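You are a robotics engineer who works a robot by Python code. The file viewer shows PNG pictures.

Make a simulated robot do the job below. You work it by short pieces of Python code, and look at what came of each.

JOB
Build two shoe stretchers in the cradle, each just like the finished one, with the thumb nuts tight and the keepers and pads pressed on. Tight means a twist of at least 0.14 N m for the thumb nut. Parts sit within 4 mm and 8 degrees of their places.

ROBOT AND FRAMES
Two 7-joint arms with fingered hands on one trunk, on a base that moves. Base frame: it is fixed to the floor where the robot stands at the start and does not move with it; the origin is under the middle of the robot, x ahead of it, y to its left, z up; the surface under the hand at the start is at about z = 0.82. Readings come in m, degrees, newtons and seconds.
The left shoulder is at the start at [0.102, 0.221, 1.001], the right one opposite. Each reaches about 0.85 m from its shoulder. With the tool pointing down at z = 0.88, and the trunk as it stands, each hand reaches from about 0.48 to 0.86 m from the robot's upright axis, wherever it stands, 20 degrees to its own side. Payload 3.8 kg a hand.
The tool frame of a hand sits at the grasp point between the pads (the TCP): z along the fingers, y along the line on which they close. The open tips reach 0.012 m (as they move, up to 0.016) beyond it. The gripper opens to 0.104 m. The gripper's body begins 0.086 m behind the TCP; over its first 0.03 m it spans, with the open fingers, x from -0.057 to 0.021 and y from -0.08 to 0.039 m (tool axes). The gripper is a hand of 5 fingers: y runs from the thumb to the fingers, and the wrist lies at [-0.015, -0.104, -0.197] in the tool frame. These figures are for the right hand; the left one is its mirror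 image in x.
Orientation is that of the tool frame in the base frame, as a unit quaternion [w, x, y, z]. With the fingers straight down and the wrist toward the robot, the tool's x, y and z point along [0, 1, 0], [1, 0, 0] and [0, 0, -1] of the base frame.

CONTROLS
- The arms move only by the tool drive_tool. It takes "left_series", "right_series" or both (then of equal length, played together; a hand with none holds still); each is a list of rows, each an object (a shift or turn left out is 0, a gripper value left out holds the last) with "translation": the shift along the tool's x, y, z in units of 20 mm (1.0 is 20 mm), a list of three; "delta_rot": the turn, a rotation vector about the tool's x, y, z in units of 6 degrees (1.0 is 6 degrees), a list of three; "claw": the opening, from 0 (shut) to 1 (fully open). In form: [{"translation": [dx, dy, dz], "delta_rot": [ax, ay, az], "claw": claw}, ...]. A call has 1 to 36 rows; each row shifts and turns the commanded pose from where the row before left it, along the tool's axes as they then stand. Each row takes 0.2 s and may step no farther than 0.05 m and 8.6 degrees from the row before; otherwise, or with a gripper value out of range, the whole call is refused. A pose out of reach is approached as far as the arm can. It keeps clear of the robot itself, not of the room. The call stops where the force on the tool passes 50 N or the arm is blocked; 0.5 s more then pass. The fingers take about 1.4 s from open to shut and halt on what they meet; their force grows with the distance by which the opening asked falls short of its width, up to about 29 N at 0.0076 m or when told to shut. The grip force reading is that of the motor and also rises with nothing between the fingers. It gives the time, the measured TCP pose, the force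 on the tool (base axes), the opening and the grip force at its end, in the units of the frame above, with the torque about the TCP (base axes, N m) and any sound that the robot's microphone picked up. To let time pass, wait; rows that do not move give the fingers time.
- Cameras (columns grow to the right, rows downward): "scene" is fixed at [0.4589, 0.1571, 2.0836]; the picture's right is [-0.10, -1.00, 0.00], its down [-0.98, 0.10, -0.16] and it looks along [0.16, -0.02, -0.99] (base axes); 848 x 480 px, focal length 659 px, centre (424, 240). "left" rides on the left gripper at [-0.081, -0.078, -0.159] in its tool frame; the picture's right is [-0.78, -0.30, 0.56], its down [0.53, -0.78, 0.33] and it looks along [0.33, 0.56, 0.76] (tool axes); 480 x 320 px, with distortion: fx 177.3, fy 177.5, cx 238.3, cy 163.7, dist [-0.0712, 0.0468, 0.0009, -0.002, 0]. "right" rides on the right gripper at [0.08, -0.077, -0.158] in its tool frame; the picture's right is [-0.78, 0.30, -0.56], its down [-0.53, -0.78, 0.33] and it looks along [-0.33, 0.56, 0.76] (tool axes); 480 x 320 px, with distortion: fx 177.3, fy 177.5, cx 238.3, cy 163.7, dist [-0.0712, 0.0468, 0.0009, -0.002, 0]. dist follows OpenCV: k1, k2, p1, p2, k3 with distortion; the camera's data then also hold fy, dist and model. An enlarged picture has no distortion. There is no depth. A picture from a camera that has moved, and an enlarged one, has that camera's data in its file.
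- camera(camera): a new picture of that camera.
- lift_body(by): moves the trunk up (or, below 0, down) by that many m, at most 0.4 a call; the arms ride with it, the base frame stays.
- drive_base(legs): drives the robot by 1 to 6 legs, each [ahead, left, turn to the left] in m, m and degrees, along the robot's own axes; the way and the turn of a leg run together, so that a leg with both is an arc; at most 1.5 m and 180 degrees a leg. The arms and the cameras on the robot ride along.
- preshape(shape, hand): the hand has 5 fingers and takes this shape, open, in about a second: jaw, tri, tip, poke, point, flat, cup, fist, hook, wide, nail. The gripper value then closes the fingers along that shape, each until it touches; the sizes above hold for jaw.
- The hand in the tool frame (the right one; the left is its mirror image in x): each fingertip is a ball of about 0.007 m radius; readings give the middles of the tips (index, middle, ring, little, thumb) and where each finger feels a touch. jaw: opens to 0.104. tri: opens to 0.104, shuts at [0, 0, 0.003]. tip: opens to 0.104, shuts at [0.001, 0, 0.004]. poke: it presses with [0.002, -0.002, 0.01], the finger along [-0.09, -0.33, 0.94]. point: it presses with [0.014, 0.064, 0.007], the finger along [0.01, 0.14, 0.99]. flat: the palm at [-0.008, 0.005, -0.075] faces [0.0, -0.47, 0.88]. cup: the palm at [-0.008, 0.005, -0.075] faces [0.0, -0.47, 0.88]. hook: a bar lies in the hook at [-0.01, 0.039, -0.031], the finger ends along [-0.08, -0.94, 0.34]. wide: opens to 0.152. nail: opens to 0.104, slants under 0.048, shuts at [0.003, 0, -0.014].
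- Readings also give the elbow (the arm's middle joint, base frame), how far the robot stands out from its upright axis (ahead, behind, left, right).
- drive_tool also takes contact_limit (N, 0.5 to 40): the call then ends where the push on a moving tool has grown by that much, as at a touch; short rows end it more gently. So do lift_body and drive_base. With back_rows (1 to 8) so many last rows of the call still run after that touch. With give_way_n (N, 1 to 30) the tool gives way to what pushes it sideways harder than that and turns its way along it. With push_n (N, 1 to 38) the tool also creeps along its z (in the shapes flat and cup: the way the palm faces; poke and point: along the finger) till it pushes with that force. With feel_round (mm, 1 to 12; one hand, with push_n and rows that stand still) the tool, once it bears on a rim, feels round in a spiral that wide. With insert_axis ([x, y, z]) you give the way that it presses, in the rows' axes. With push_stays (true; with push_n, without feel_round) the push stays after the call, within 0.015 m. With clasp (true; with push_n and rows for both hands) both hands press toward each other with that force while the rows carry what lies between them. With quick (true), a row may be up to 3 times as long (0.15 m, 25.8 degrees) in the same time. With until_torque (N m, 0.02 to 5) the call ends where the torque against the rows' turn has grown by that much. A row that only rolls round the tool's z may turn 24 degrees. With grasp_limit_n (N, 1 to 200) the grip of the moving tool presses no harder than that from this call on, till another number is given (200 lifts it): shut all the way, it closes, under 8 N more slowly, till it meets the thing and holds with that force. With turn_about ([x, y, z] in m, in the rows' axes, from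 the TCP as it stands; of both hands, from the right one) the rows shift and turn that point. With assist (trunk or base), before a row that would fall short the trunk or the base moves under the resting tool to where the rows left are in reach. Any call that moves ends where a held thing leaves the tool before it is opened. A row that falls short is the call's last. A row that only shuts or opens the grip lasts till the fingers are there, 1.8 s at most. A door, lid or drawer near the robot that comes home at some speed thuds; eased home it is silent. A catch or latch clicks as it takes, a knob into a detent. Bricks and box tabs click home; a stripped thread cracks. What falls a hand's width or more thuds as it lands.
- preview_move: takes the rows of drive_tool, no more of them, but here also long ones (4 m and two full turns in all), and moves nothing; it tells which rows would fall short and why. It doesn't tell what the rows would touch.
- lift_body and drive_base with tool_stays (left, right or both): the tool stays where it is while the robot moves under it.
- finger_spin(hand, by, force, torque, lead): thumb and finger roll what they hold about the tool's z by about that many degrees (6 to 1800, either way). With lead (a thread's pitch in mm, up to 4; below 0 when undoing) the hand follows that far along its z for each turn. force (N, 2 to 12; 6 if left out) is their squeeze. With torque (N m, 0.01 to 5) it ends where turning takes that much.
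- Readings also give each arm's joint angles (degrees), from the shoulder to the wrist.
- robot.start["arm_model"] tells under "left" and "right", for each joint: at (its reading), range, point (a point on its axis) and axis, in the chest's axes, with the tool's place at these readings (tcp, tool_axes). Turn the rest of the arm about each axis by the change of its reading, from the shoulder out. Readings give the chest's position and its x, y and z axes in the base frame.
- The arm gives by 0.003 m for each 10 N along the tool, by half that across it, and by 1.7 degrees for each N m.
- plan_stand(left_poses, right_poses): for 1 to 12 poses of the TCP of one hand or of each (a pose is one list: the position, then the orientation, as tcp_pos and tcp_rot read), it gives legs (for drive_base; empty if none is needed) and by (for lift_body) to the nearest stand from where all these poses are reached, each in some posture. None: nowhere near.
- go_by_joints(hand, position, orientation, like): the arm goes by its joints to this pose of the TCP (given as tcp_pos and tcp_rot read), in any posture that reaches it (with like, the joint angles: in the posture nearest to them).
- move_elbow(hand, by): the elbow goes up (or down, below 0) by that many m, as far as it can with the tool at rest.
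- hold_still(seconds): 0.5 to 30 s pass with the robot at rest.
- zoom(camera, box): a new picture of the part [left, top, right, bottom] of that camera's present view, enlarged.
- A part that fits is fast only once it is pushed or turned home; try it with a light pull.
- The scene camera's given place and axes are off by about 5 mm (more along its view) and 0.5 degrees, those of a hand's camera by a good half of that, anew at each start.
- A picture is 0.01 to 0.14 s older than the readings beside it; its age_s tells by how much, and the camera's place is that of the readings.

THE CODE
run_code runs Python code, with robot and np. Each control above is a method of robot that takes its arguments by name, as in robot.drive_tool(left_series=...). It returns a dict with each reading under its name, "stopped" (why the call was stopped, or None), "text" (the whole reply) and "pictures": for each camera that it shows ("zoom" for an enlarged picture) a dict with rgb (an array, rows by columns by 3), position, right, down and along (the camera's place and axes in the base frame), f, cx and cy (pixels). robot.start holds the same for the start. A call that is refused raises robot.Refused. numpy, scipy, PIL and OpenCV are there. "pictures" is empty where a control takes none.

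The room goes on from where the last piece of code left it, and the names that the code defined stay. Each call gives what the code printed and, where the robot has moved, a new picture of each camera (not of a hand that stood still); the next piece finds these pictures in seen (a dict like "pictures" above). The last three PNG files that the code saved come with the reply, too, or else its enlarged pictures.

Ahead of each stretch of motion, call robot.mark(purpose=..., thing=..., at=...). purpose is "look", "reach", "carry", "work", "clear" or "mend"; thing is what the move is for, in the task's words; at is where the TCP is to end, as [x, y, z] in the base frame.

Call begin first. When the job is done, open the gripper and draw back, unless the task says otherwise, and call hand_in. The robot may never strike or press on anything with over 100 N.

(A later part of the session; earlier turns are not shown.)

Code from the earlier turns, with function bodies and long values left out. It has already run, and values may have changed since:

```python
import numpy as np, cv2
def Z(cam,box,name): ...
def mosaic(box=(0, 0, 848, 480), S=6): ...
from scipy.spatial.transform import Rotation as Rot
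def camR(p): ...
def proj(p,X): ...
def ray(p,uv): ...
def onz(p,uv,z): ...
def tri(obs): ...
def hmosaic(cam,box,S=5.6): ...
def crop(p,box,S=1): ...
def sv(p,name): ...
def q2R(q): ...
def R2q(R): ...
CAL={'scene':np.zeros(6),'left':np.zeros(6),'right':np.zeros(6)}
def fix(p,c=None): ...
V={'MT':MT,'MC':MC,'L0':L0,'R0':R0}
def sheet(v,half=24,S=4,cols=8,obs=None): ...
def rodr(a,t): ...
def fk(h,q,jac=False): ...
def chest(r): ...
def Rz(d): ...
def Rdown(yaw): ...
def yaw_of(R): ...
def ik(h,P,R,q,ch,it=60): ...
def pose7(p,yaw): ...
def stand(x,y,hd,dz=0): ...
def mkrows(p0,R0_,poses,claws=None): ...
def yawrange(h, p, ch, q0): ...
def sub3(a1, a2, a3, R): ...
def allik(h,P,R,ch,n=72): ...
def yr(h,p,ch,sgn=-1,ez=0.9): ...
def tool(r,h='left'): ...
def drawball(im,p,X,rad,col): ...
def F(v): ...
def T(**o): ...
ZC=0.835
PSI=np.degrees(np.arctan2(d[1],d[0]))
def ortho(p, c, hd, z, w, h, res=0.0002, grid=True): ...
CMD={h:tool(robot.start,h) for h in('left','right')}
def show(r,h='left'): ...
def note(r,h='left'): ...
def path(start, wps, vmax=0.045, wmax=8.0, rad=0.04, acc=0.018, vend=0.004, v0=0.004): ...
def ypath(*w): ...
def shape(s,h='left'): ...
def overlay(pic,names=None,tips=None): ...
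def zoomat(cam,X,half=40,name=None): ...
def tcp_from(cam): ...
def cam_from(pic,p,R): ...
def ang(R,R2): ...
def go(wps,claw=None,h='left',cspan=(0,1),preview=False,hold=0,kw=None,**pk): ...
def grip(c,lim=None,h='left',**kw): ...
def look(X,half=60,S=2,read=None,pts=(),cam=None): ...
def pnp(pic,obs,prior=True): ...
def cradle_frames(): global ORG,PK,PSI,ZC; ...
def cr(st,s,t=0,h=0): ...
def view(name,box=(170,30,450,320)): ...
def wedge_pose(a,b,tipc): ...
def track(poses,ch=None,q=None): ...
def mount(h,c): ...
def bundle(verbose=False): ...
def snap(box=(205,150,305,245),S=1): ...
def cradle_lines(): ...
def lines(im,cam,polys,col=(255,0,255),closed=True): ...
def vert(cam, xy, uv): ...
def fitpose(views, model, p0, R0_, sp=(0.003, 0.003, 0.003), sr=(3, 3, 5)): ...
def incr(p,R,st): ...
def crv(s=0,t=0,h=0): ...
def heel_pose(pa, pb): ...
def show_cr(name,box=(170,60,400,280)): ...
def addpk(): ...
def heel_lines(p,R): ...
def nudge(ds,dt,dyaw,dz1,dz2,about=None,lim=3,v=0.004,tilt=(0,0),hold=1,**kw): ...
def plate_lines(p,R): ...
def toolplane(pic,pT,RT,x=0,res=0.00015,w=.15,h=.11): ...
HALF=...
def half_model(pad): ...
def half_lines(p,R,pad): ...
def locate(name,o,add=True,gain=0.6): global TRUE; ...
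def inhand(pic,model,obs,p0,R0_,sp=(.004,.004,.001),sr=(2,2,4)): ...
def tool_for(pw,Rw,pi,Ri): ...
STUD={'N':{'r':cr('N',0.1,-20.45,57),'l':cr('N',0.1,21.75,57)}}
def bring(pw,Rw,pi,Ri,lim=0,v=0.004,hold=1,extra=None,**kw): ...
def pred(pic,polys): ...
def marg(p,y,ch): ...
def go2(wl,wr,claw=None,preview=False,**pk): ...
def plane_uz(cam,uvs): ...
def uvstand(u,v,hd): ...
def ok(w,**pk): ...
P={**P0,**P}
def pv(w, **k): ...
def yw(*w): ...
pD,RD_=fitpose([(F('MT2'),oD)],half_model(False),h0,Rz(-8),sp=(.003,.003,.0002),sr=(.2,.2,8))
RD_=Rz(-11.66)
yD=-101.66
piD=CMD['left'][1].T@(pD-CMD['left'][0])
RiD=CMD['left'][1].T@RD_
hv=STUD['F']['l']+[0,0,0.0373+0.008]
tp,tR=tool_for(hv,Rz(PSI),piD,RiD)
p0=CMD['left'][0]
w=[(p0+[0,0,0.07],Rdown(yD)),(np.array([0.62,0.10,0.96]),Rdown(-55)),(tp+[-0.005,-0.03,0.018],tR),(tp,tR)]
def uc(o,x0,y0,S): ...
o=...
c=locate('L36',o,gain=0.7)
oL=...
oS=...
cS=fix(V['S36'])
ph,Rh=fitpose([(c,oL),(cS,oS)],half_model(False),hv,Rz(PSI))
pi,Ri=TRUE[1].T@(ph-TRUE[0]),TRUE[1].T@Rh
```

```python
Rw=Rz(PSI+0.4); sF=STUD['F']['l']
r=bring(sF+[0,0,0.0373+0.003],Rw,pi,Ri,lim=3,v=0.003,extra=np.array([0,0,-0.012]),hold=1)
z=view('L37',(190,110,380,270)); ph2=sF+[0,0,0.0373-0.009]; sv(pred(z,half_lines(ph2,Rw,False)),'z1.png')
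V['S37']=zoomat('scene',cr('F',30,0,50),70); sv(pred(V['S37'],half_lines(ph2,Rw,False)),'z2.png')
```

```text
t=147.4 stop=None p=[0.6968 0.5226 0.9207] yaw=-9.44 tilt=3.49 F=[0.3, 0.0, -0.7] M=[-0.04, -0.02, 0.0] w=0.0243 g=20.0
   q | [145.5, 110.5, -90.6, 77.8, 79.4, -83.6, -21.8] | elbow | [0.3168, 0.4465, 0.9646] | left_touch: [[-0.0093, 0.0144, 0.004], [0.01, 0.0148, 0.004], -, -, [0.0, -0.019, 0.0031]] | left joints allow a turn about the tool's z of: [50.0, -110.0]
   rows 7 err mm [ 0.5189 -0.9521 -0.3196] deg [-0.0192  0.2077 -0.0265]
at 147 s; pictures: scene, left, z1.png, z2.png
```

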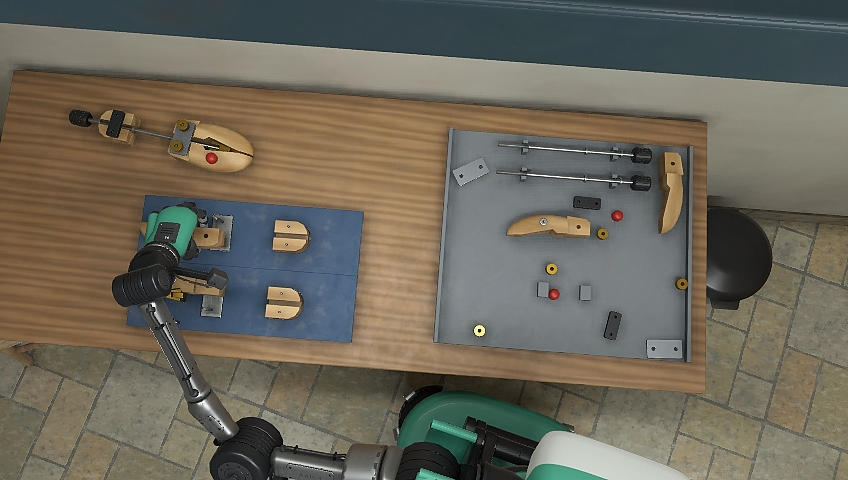

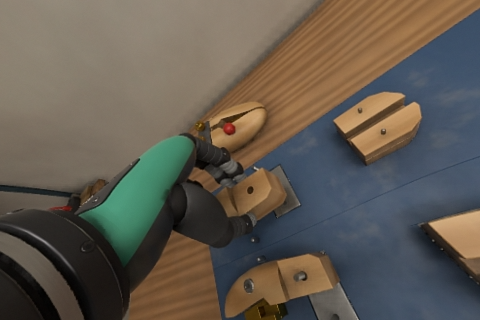

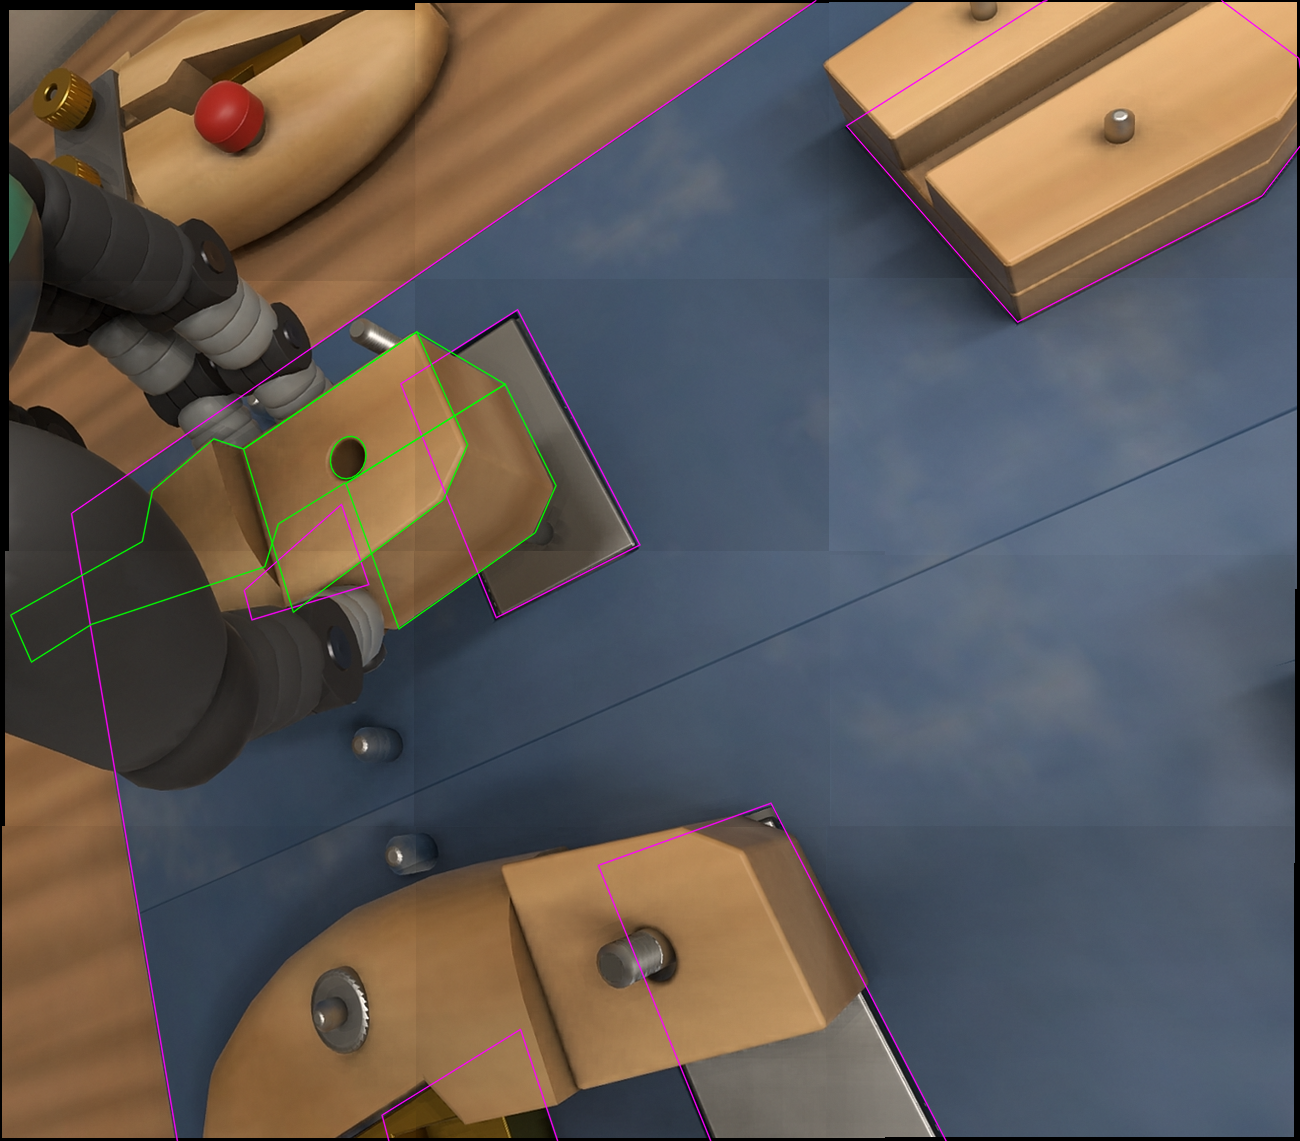

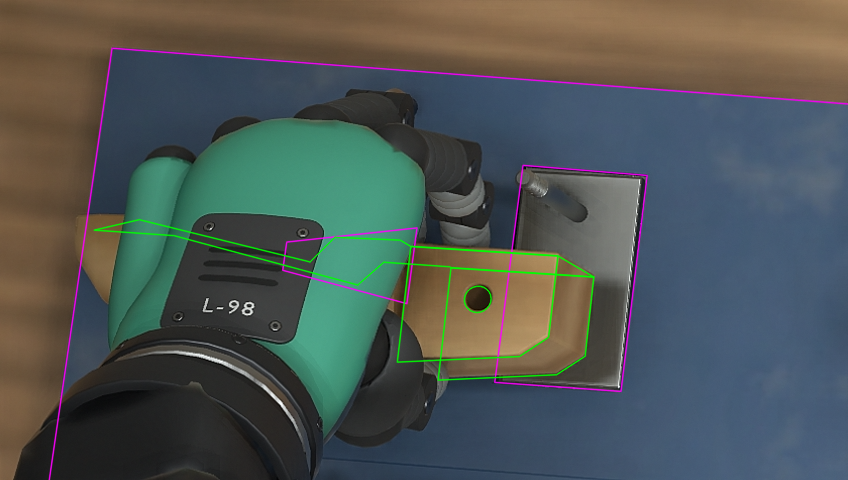

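```python
ph3=np.r_[sF[:2],ZC+0.0365]
r=bring(ph3,Rw,pi,Ri,lim=3,v=0.005,hold=1)
print('tcp goal',tool_for(ph3,Rw,pi,Ri)[0])
z=view('L38',(190,110,380,270)); sv(pred(z,half_lines(ph3,Rw,False)),'z1.png')
V['S38']=zoomat('scene',cr('F',40,10,30),70); sv(pred(V['S38'],half_lines(ph3,Rw,False)),'z2.png')
```

```text
t=149.8 stop=None p=[0.696  0.5215 0.873 ] yaw=-9.45 tilt=3.59 F=[0.4, 0.5, 1.1] M=[-0.01, 0.01, -0.01] w=0.0243 g=20.2
   q | [145.8, 115.1, -96.8, 80.7, 80.3, -77.4, -22.3] | elbow | [0.2977, 0.4496, 0.9446] | left_touch: [[-0.0099, 0.0148, 0.0031], [0.0088, 0.016, 0.0038], -, -, [0.0009, -0.0195, 0.0025]] | left joints allow a turn about the tool's z of: [60.0, -120.0]
   rows 11 err mm [-0.2811 -2.0521  0.7804] deg [ 0.055   0.1203 -0.028 ]
tcp goal [0.6963 0.5236 0.8722]
at 150 s; pictures: scene, left, z1.png, z2.png
```

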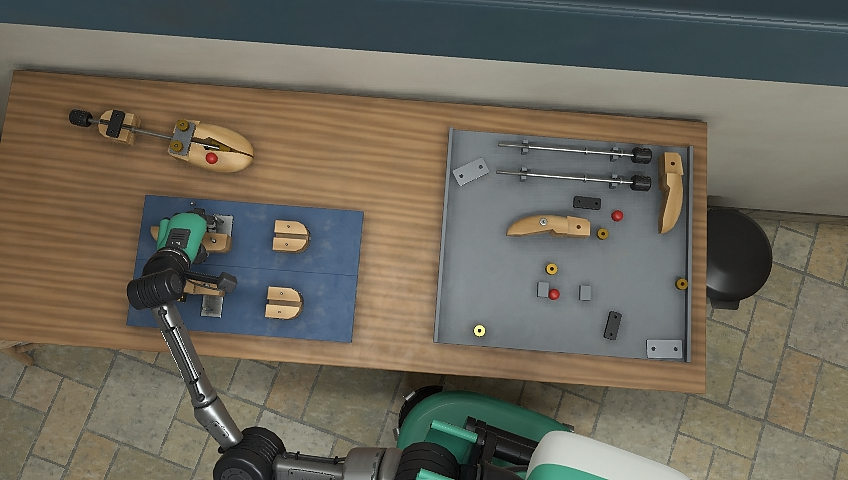

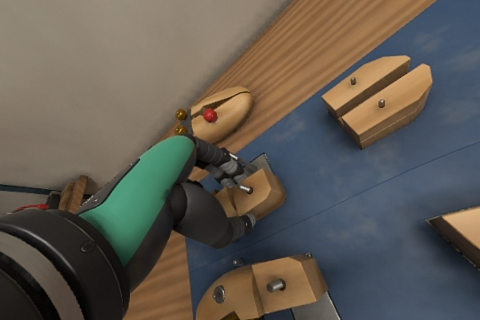

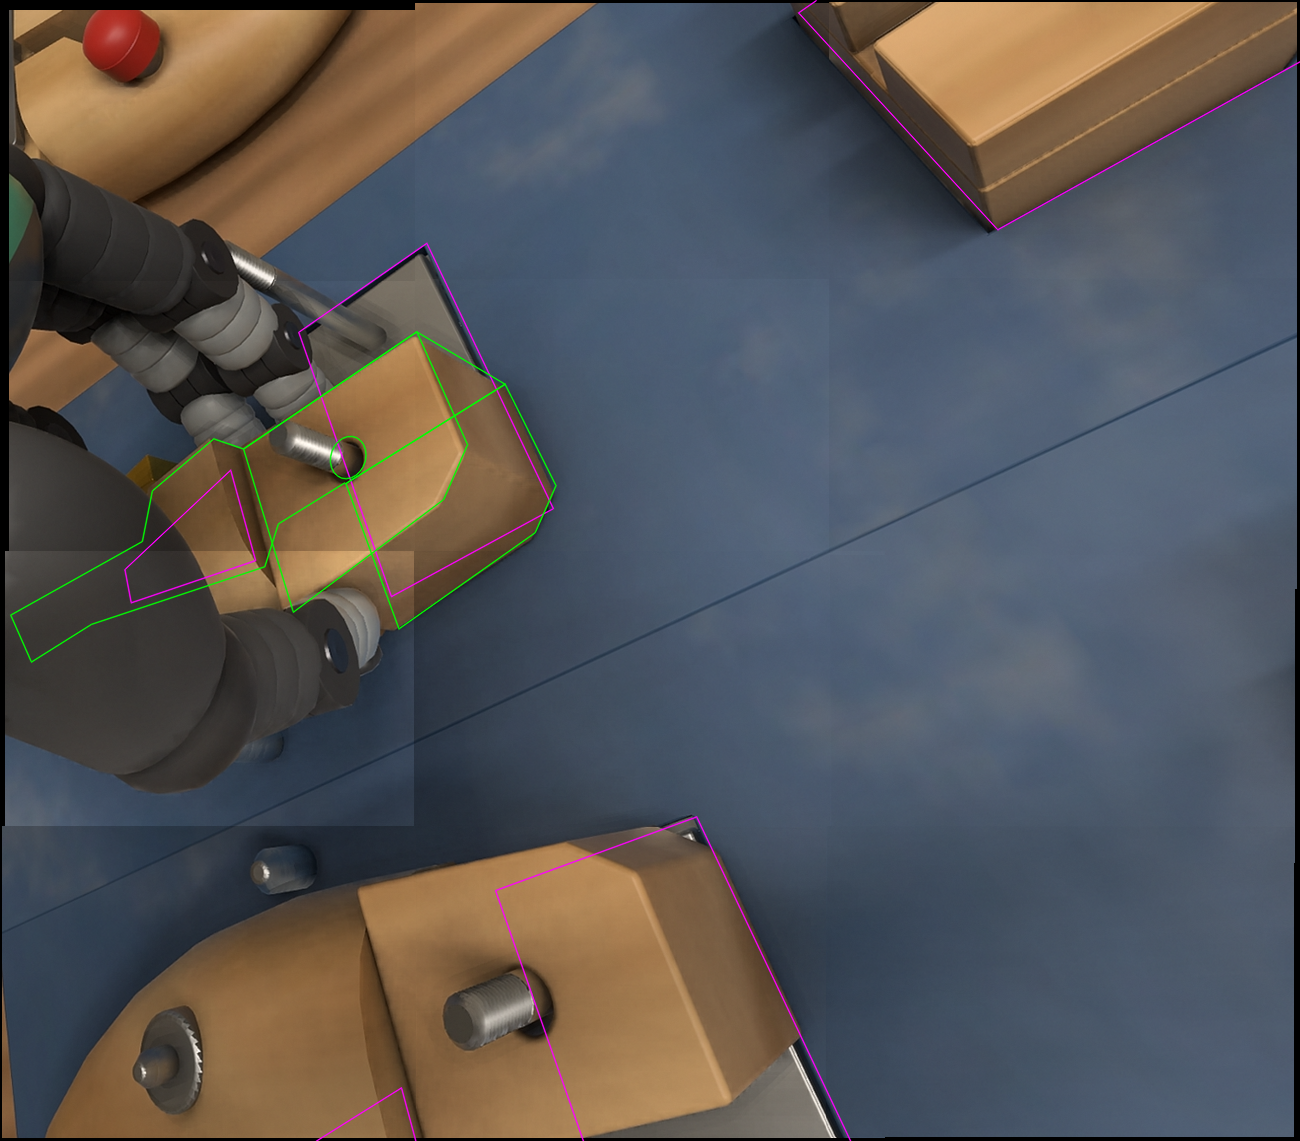

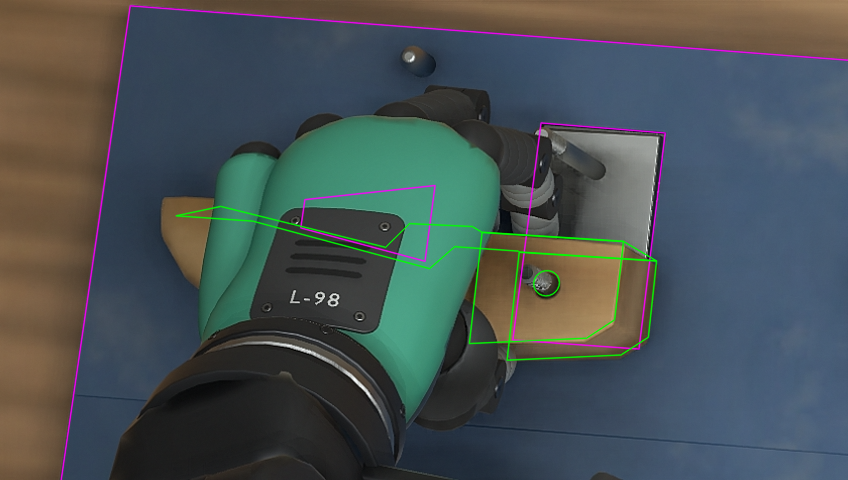

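```python
oA={'hole':(921,671),'rit':(990,721),'c1':(990,642),'c2':(971,625),'oft':(853,606),'ift':(855,712),'sht':(792,708),'notch':(767,685),'stud':(715,635)}
pA,RA=fitpose([(F('MT2'),oA)],half_model(True),P['Ahole'],Rz(81),sp=(.001,.001,.0002),sr=(.2,.2,8))
hA=np.degrees(Rot.from_matrix(RA).as_rotvec())[2]; RA=Rz(hA); print(pA,hA)
sv(crop(dict(V['MT2'],rgb=lines(V['MT2']['rgb'].copy(),F('MT2'),half_lines(pA,RA,True),(0,255,0))),(450,550,1150,800),2),'z3.png')
gA=pA+RA@np.array([12.5,-3.5,-4.0])/1000; yA=hA-96.5; print(gA,yA)
p0,R0=CMD['left']
w=[(p0+[0,0,0.07],R0),(np.array([0.68,0.2,0.955]),Rdown(-12)),(gA+[0,0.01,0.07],Rdown(yA)),(gA+[0,0,0.036],Rdown(yA))]
ok(w)
```

```text
fit res [1.1, -0.3, 0.0, -0.6, 1.4, 1.9, -4.8, -1.6, 1.0, -0.6, -3.3, 1.2, -1.7, 0.0, -0.0, -0.7, 1.8, 1.5]
  shift [ 0.0764 -0.2753  0.0039] turn [ 0.0141  0.0382 -0.0033] sd [0.16 0.16 0.2 ] [0.2  0.2  0.26]
[ 0.6479 -0.1708  0.8663] 80.99669359678292
[ 0.6533 -0.159   0.8623] -15.503306403217081
20 rows: every row is in reach
at 150 s; pictures: scene, z3.png
```

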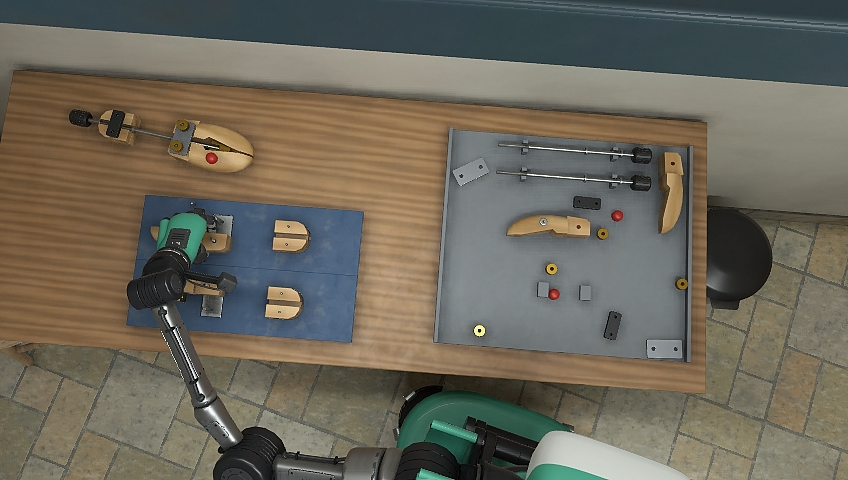

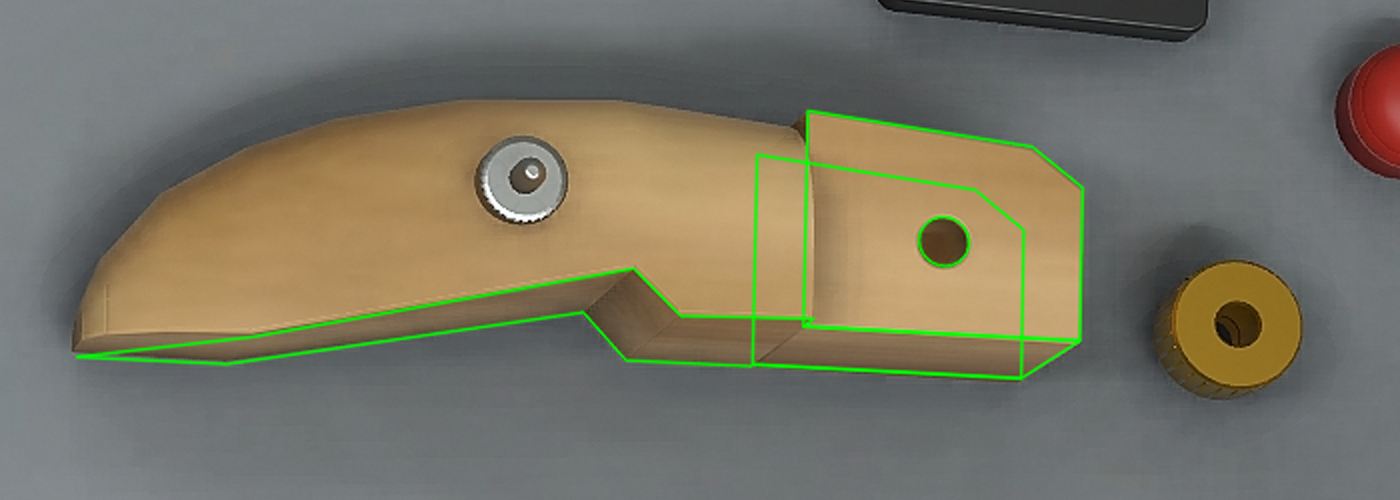

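```python
gA=pA+RA@np.array([11.9,-4.2,-4.0])/1000
robot.mark(purpose='clear',thing='toe half',at=[float(v) for v in p0+[0,0,0.07]])
r=grip(0.375)
p1=p0+crv(0.5,1.2,0)
w=[(p1+[0,0,0.004],R0),(p1+[0,0,0.075],R0),(np.array([0.68,0.2,0.955]),Rdown(-12)),(gA+[0,0.01,0.07],Rdown(yA)),(gA+[0,0,0.036],Rdown(yA))]
robot.mark(purpose='reach',thing='toe half with the pad stud',at=[float(v) for v in gA])
r=go(w,claw=0.5,cspan=(0.4,0.8),hold=2,acc=0.012)
z=view('L39',(170,90,380,290)); sv(lines(overlay(z,tips=r),fix(z),half_lines(pA,RA,True),(0,255,0)),'z1.png')
V['S39']=zoomat('scene',cr('F',40,10,30),70); sv(pred(V['S39'],half_lines(np.r_[sF[:2],ZC+0.0373],Rz(PSI),False)),'z2.png')
```

```text
t=151.3 stop=None p=[0.6943 0.5227 0.8733] yaw=-9.45 tilt=3.59 F=[-1.7, 0.5, -0.1] M=[-0.03, -0.04, 0.03] w=0.0401 g=0.1
   q | [145.8, 115.2, -96.8, 80.8, 80.3, -77.3, -22.4] | elbow | [0.2962, 0.449, 0.9447] | left_mean force: [-0.3, 0.51, 0.52] | left_touch: [[-0.0138, 0.0461, -0.0242], -, -, -, -] | right_mean force: [-0.16, 0.12, -0.15] | left joints allow a turn about the tool's z of: [60.0, -120.0]
   tips [[-0.0079, 0.028, 0.0037], [0.0081, 0.0271, 0.0037], [0.0001, -0.028, 0.0027]]
t=156.5 stop=None p=[ 0.6534 -0.1603  0.8997] yaw=-15.44 tilt=0.46 F=[0.1, -0.7, -0.1] M=[-0.02, 0.01, -0.01] w=0.0502 g=0.0
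   q | [132.3, 37.8, -102.9, 104.5, 72.7, -78.1, 78.5] | elbow | [0.5247, 0.2118, 1.1007] | left_mean force: [0.23, 0.05, -0.04] | right_mean force: [0.13, -0.07, -0.14] | left joints allow a turn about the tool's z of: [150.0, -110.0]
   rows 23 err mm [-0.5447 -0.5651  1.4339] deg [-0.2773  0.3647  0.0678]
at 156 s; pictures: scene, left, z1.png, z2.png
```

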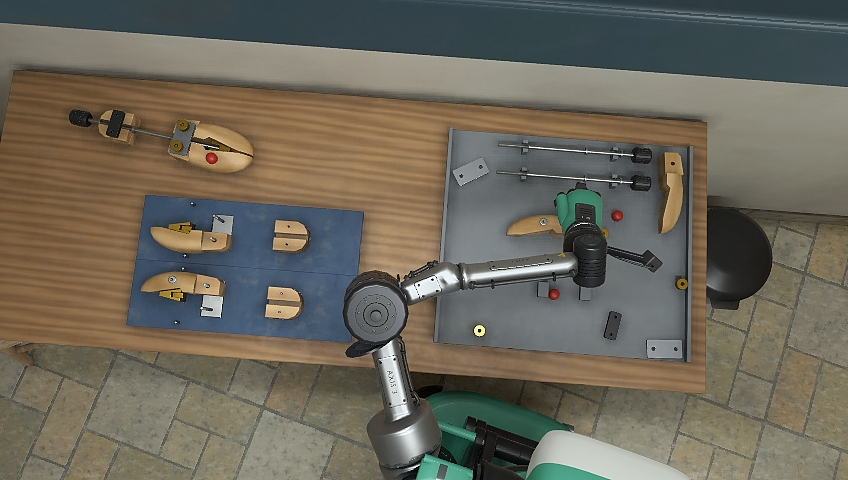

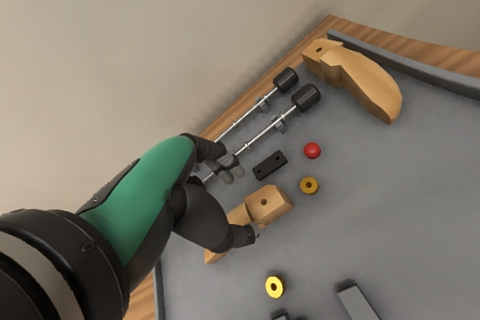

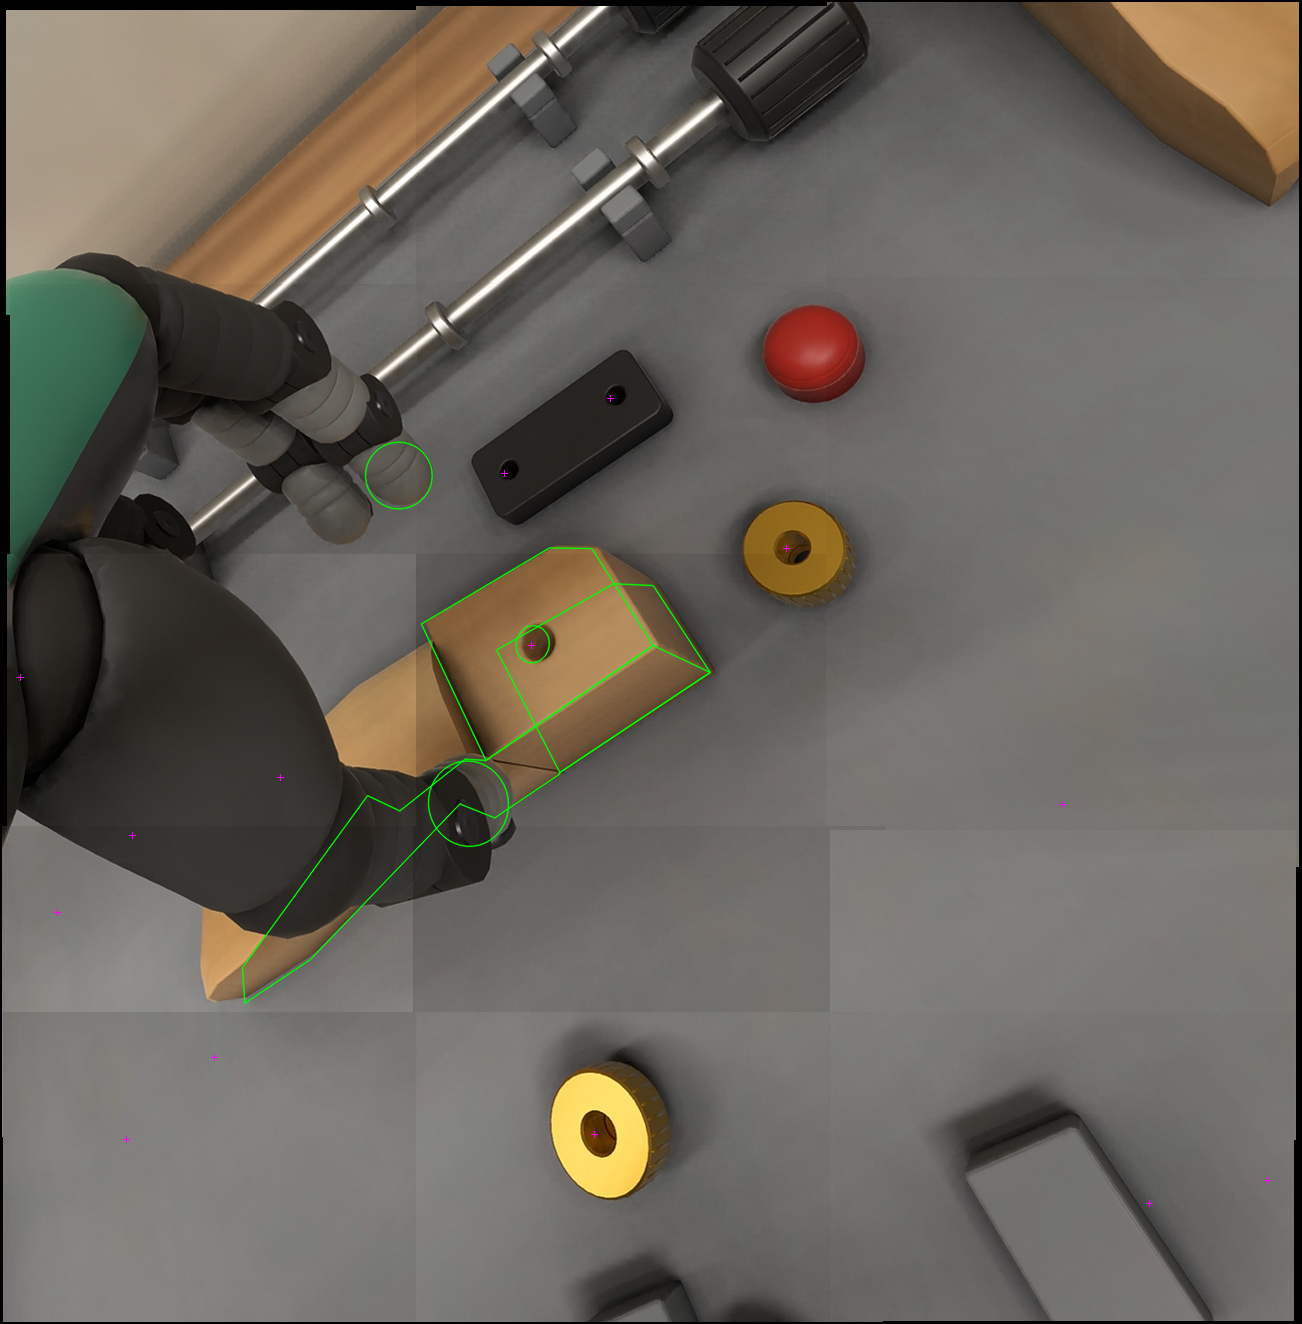

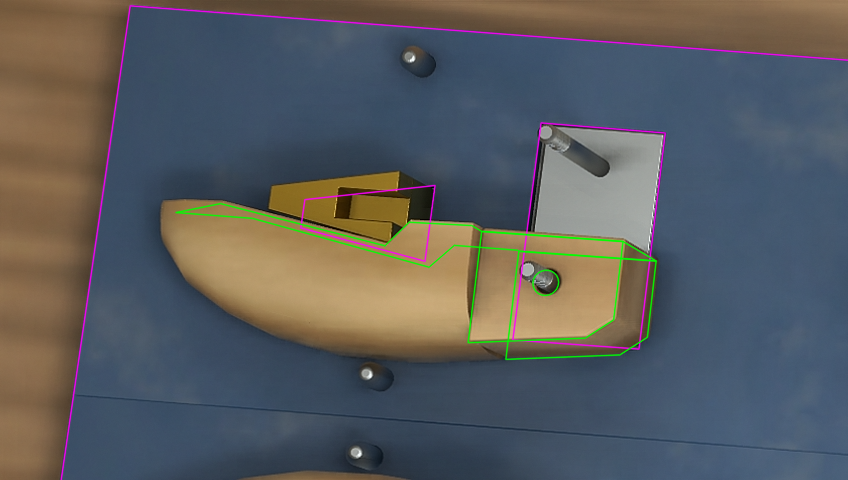

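```python
c=locate('L39',{'k1a':(509,469),'k1b':(615,395),'n3':(792,547),'n2':(598,1133),'Ahole':(536,642)},gain=0.7)
z=view('L39b',(190,15,420,190)); z['fit']=fix(z,CAL['left'])
for k in ('position','right','down','along'): z['fit'][k]=c[k]
sv(z,'z1.png')
sv(crop(V['S39'],(480,100,700,320),5),'z2.png')
```

```text
pnp res [-0.7, 0.9, 0.1, 0.1, -0.3, -0.9, 0.4, -0.0, 0.3, 0.2] d [-0.6752  0.5886  0.6302] [-0.0716 -0.0786 -0.1303]
  vision tcp [ 0.6536 -0.1604  0.8997] yaw -15.39 minus cmd [-0.3131 -0.6872  1.4265] [-0.1771  0.1925  0.1109] minus reading [ 0.2316 -0.1222 -0.0073]
at 156 s; pictures: z1.png, z2.png
```

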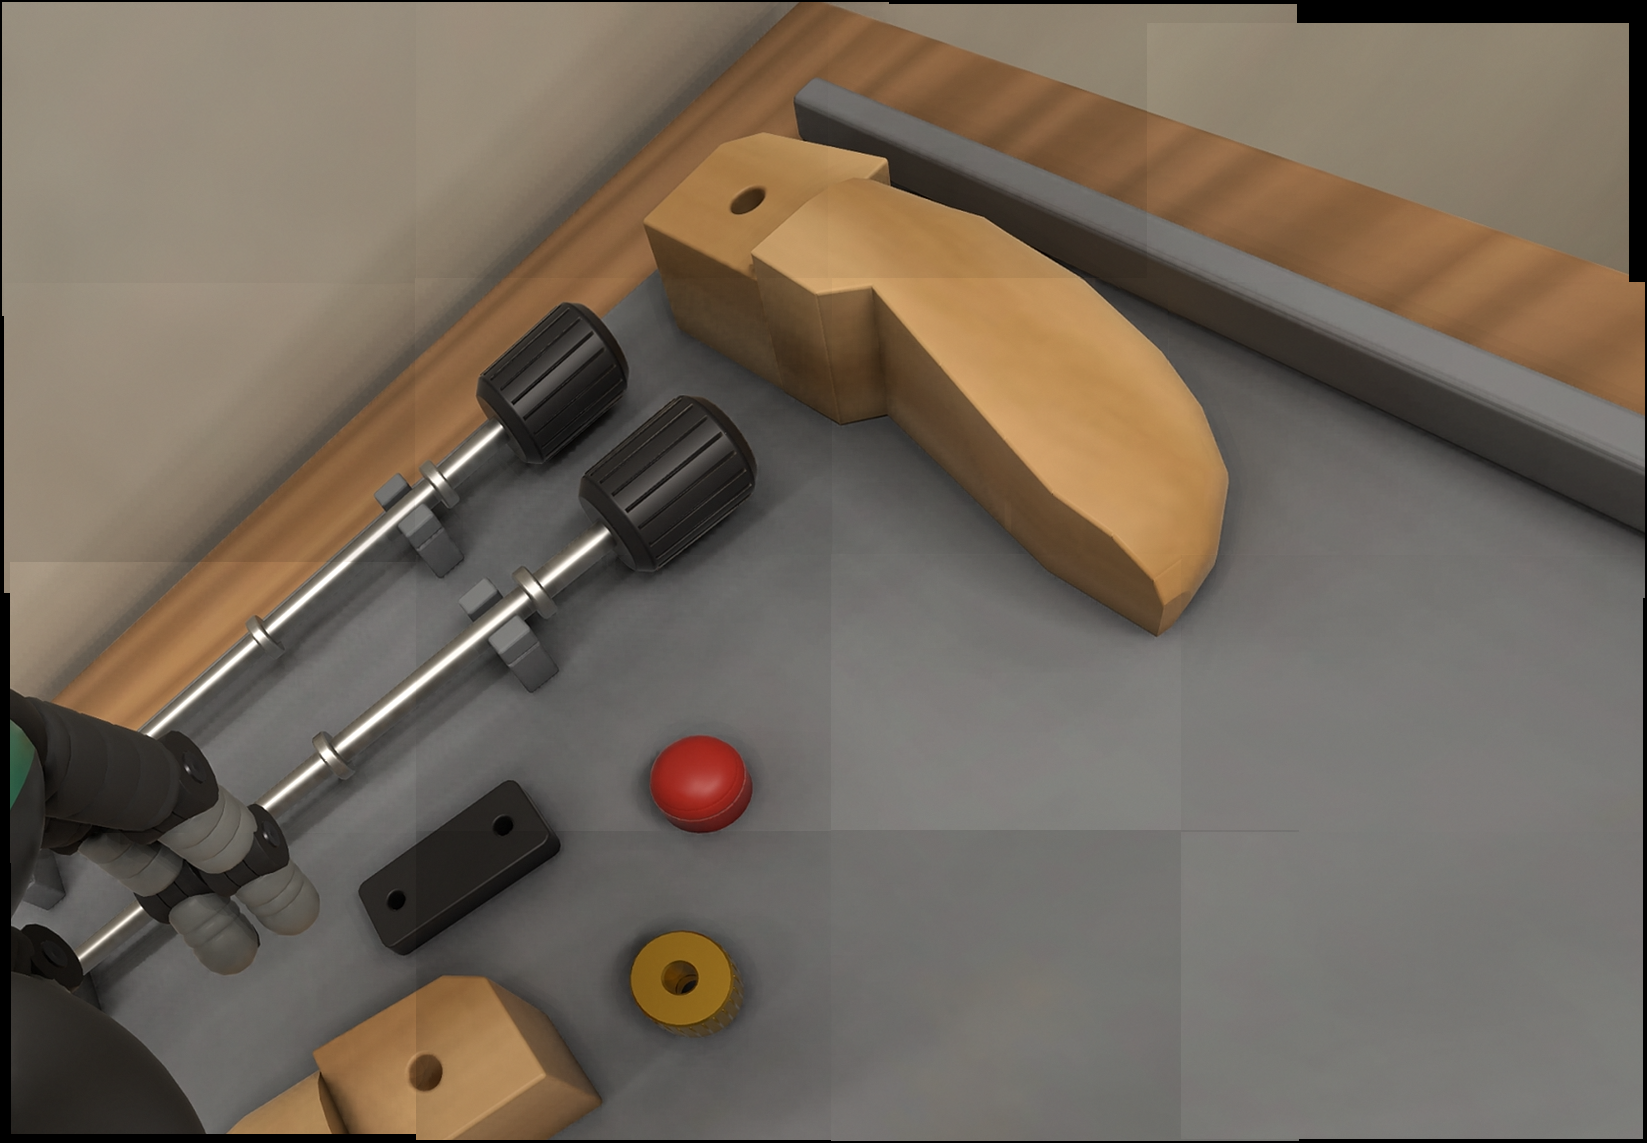

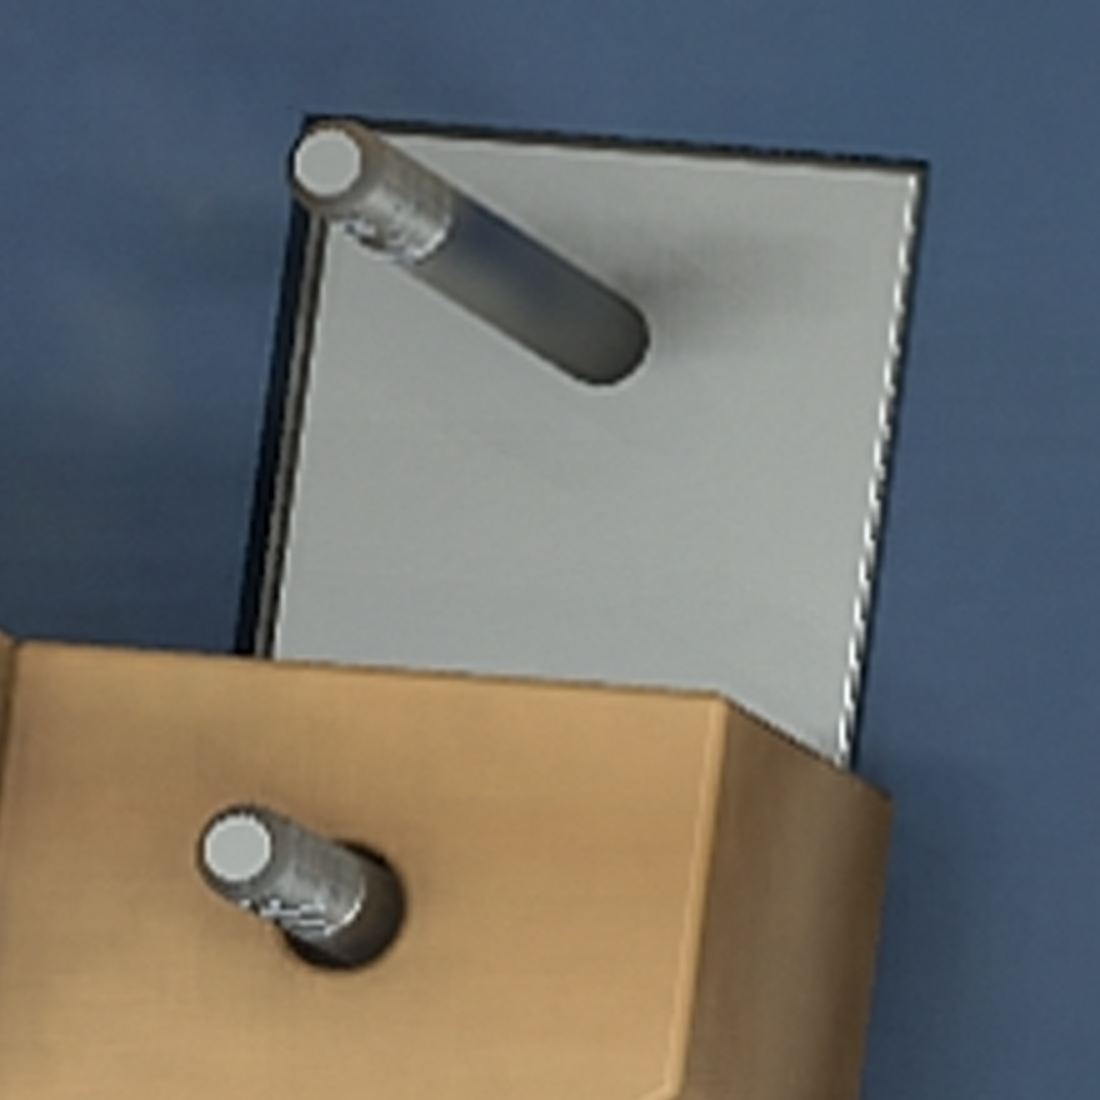

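```python
cS=fix(V['S39'])
for k,uv in uc({'r':(327,162),'l':(237,848)},480,100,5).items():
    X=onz(cS,np.array(uv),STUD['F'][k][2]); print(k,incr(X,np.eye(3),'F')[0],incr(STUD['F'][k],np.eye(3),'F')[0]); STUD['F'][k]=X
r=go([(gA,Rdown(yA))],vmax=0.012,acc=0.004,hold=1)
z=view('L40',(190,130,330,270)); sv(lines(overlay(z,tips=r),fix(z),half_lines(pA,RA,True),(0,255,0)),'z1.png')
```

```text
r [ -0.7  -21.94  57.  ] [  0.65 -20.92  57.  ]
l [-0.58 20.11 57.  ] [-0.19 21.   57.  ]
t=158.4 stop=None p=[ 0.6537 -0.1593  0.8631] yaw=-15.44 tilt=0.46 F=[-0.6, 0.5, -0.3] M=[-0.01, -0.02, -0.01] w=0.0502 g=0.0
   q | [128.7, 38.4, -104.6, 106.3, 68.2, -76.0, 81.5] | elbow | [0.5309, 0.212, 1.0842] | left joints allow a turn about the tool's z of: [160.0, -120.0]
   rows 6 err mm [-0.2447  0.4349  0.8339] deg [-0.2773  0.3647  0.0678]
at 158 s; pictures: scene, left, z1.png
```

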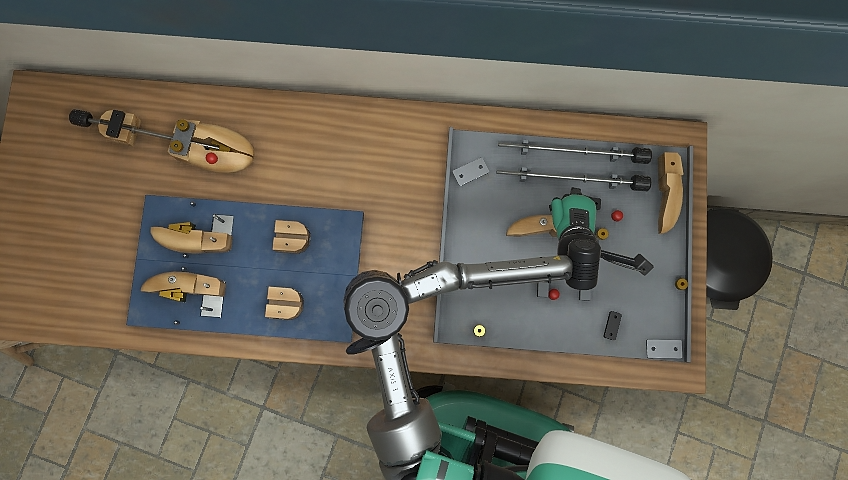

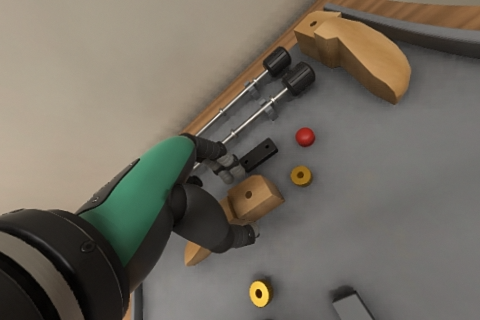

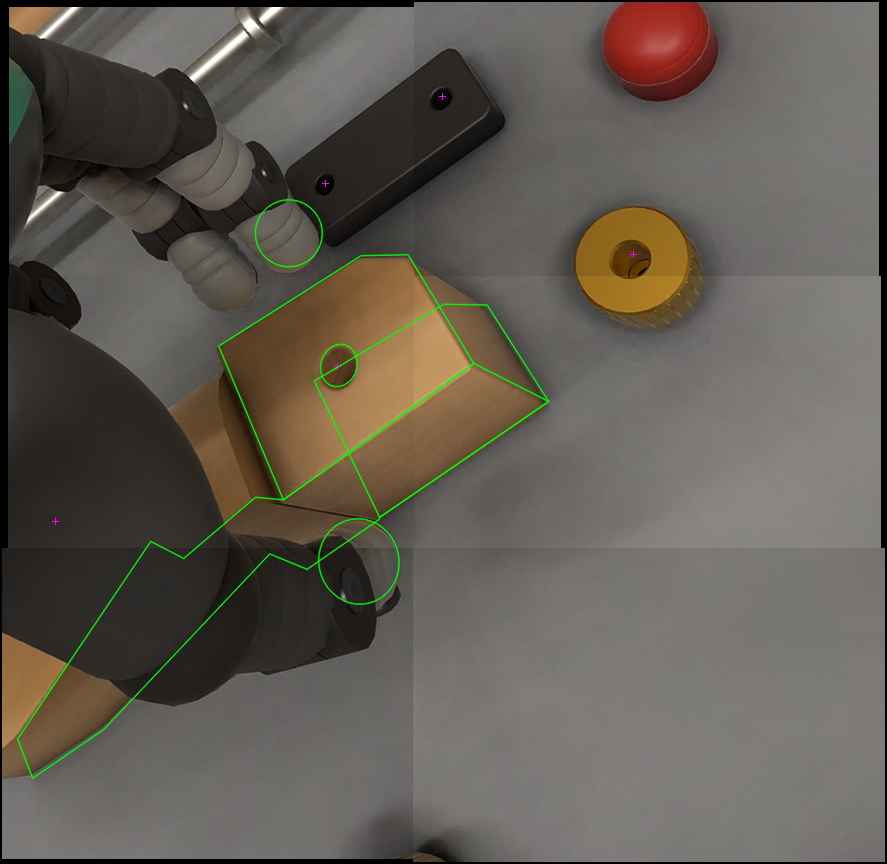

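```python
r=grip(0.0,20)
tch=r['left_touch']; print(tch)
pc,Rc=CMD['left']; piA=Rc.T@(pA-(pc+[0,0,0.0008])); RiA=Rc.T@RA
hv=STUD['F']['r']+[0,0,0.0373+0.008]
tp,tR=tool_for(hv,Rz(PSI),piA,RiA); print(tp,yaw_of(tR))
w=[(pc+[0,0,0.07],Rc),(np.array([0.69,0.15,0.96]),Rdown(-16)),(tp+[-0.005,-0.03,0.018],tR),(tp,tR)]
good=sum(1 for i in (0,1,4) if isinstance(tch[i],list))==3 and r['left_grasp_force']>15
if good and ok(w,vmax=0.04,acc=0.012):
    robot.mark(purpose='carry',thing='toe half with the pad stud',at=[float(v) for v in tp-[0,0,0.055]])
    r=go(w,vmax=0.04,acc=0.012,hold=2)
    z=view('L41',(170,110,380,290)); sv(pred(z,half_lines(hv,Rz(PSI),True)),'z1.png')
    V['S41']=zoomat('scene',cr('F',30,-10,50),70); sv(pred(V['S41'],half_lines(hv,Rz(PSI),True)),'z2.png')
```

```text
t=159.7 stop=None p=[ 0.6537 -0.1592  0.8626] yaw=-15.44 tilt=0.46 F=[-0.5, 0.2, 0.2] M=[-0.01, 0.02, 0.01] w=0.0291 g=20.0
   q | [128.7, 38.4, -104.6, 106.4, 68.2, -76.0, 81.5] | elbow | [0.5309, 0.212, 1.0842] | left_mean force: [0.08, -0.1, 0.25] | left_touch: [[-0.0092, 0.0149, 0.0045], [0.0085, 0.0146, 0.0043], -, -, [0.001, -0.019, 0.0031]] | right_mean force: [-0.05, -0.18, -0.08] | left joints allow a turn about the tool's z of: [160.0, -120.0]
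   tips [[-0.0094, 0.0184, 0.0042], [0.0094, 0.0189, 0.0042], [0.0, -0.0247, 0.0031]]
[[-0.0092, 0.0149, 0.0045], [0.0085, 0.0146, 0.0043], None, None, [0.001, -0.019, 0.0031]]
[0.7426 0.5087 0.9386] -17.15339891224196
22 rows: every row is in reach
t=164.7 stop=None p=[0.7431 0.5091 0.9383] yaw=-17.15 tilt=0.26 F=[-0.5, 0.4, -0.9] M=[-0.01, 0.05, 0.0] w=0.0258 g=19.3
   q | [140.8, 96.7, -89.4, 58.6, 88.6, -84.1, -31.8] | elbow | [0.3722, 0.4321, 1.0058] | left_mean force: [0.1, 0.25, -1.82] | left_touch: [[-0.0094, 0.0153, 0.0038], [0.0077, 0.0149, 0.0042], -, -, [0.0004, -0.0191, 0.0032]] | right_mean force: [-0.16, -0.07, 0.44] | left joints allow a turn about the tool's z of: [20.0, -140.0]
   rows 24 err mm [ 0.5281  0.4433 -0.3302] deg [ 0.2282 -0.1163 -0.0002]
at 165 s; pictures: scene, left, z1.png, z2.png
```

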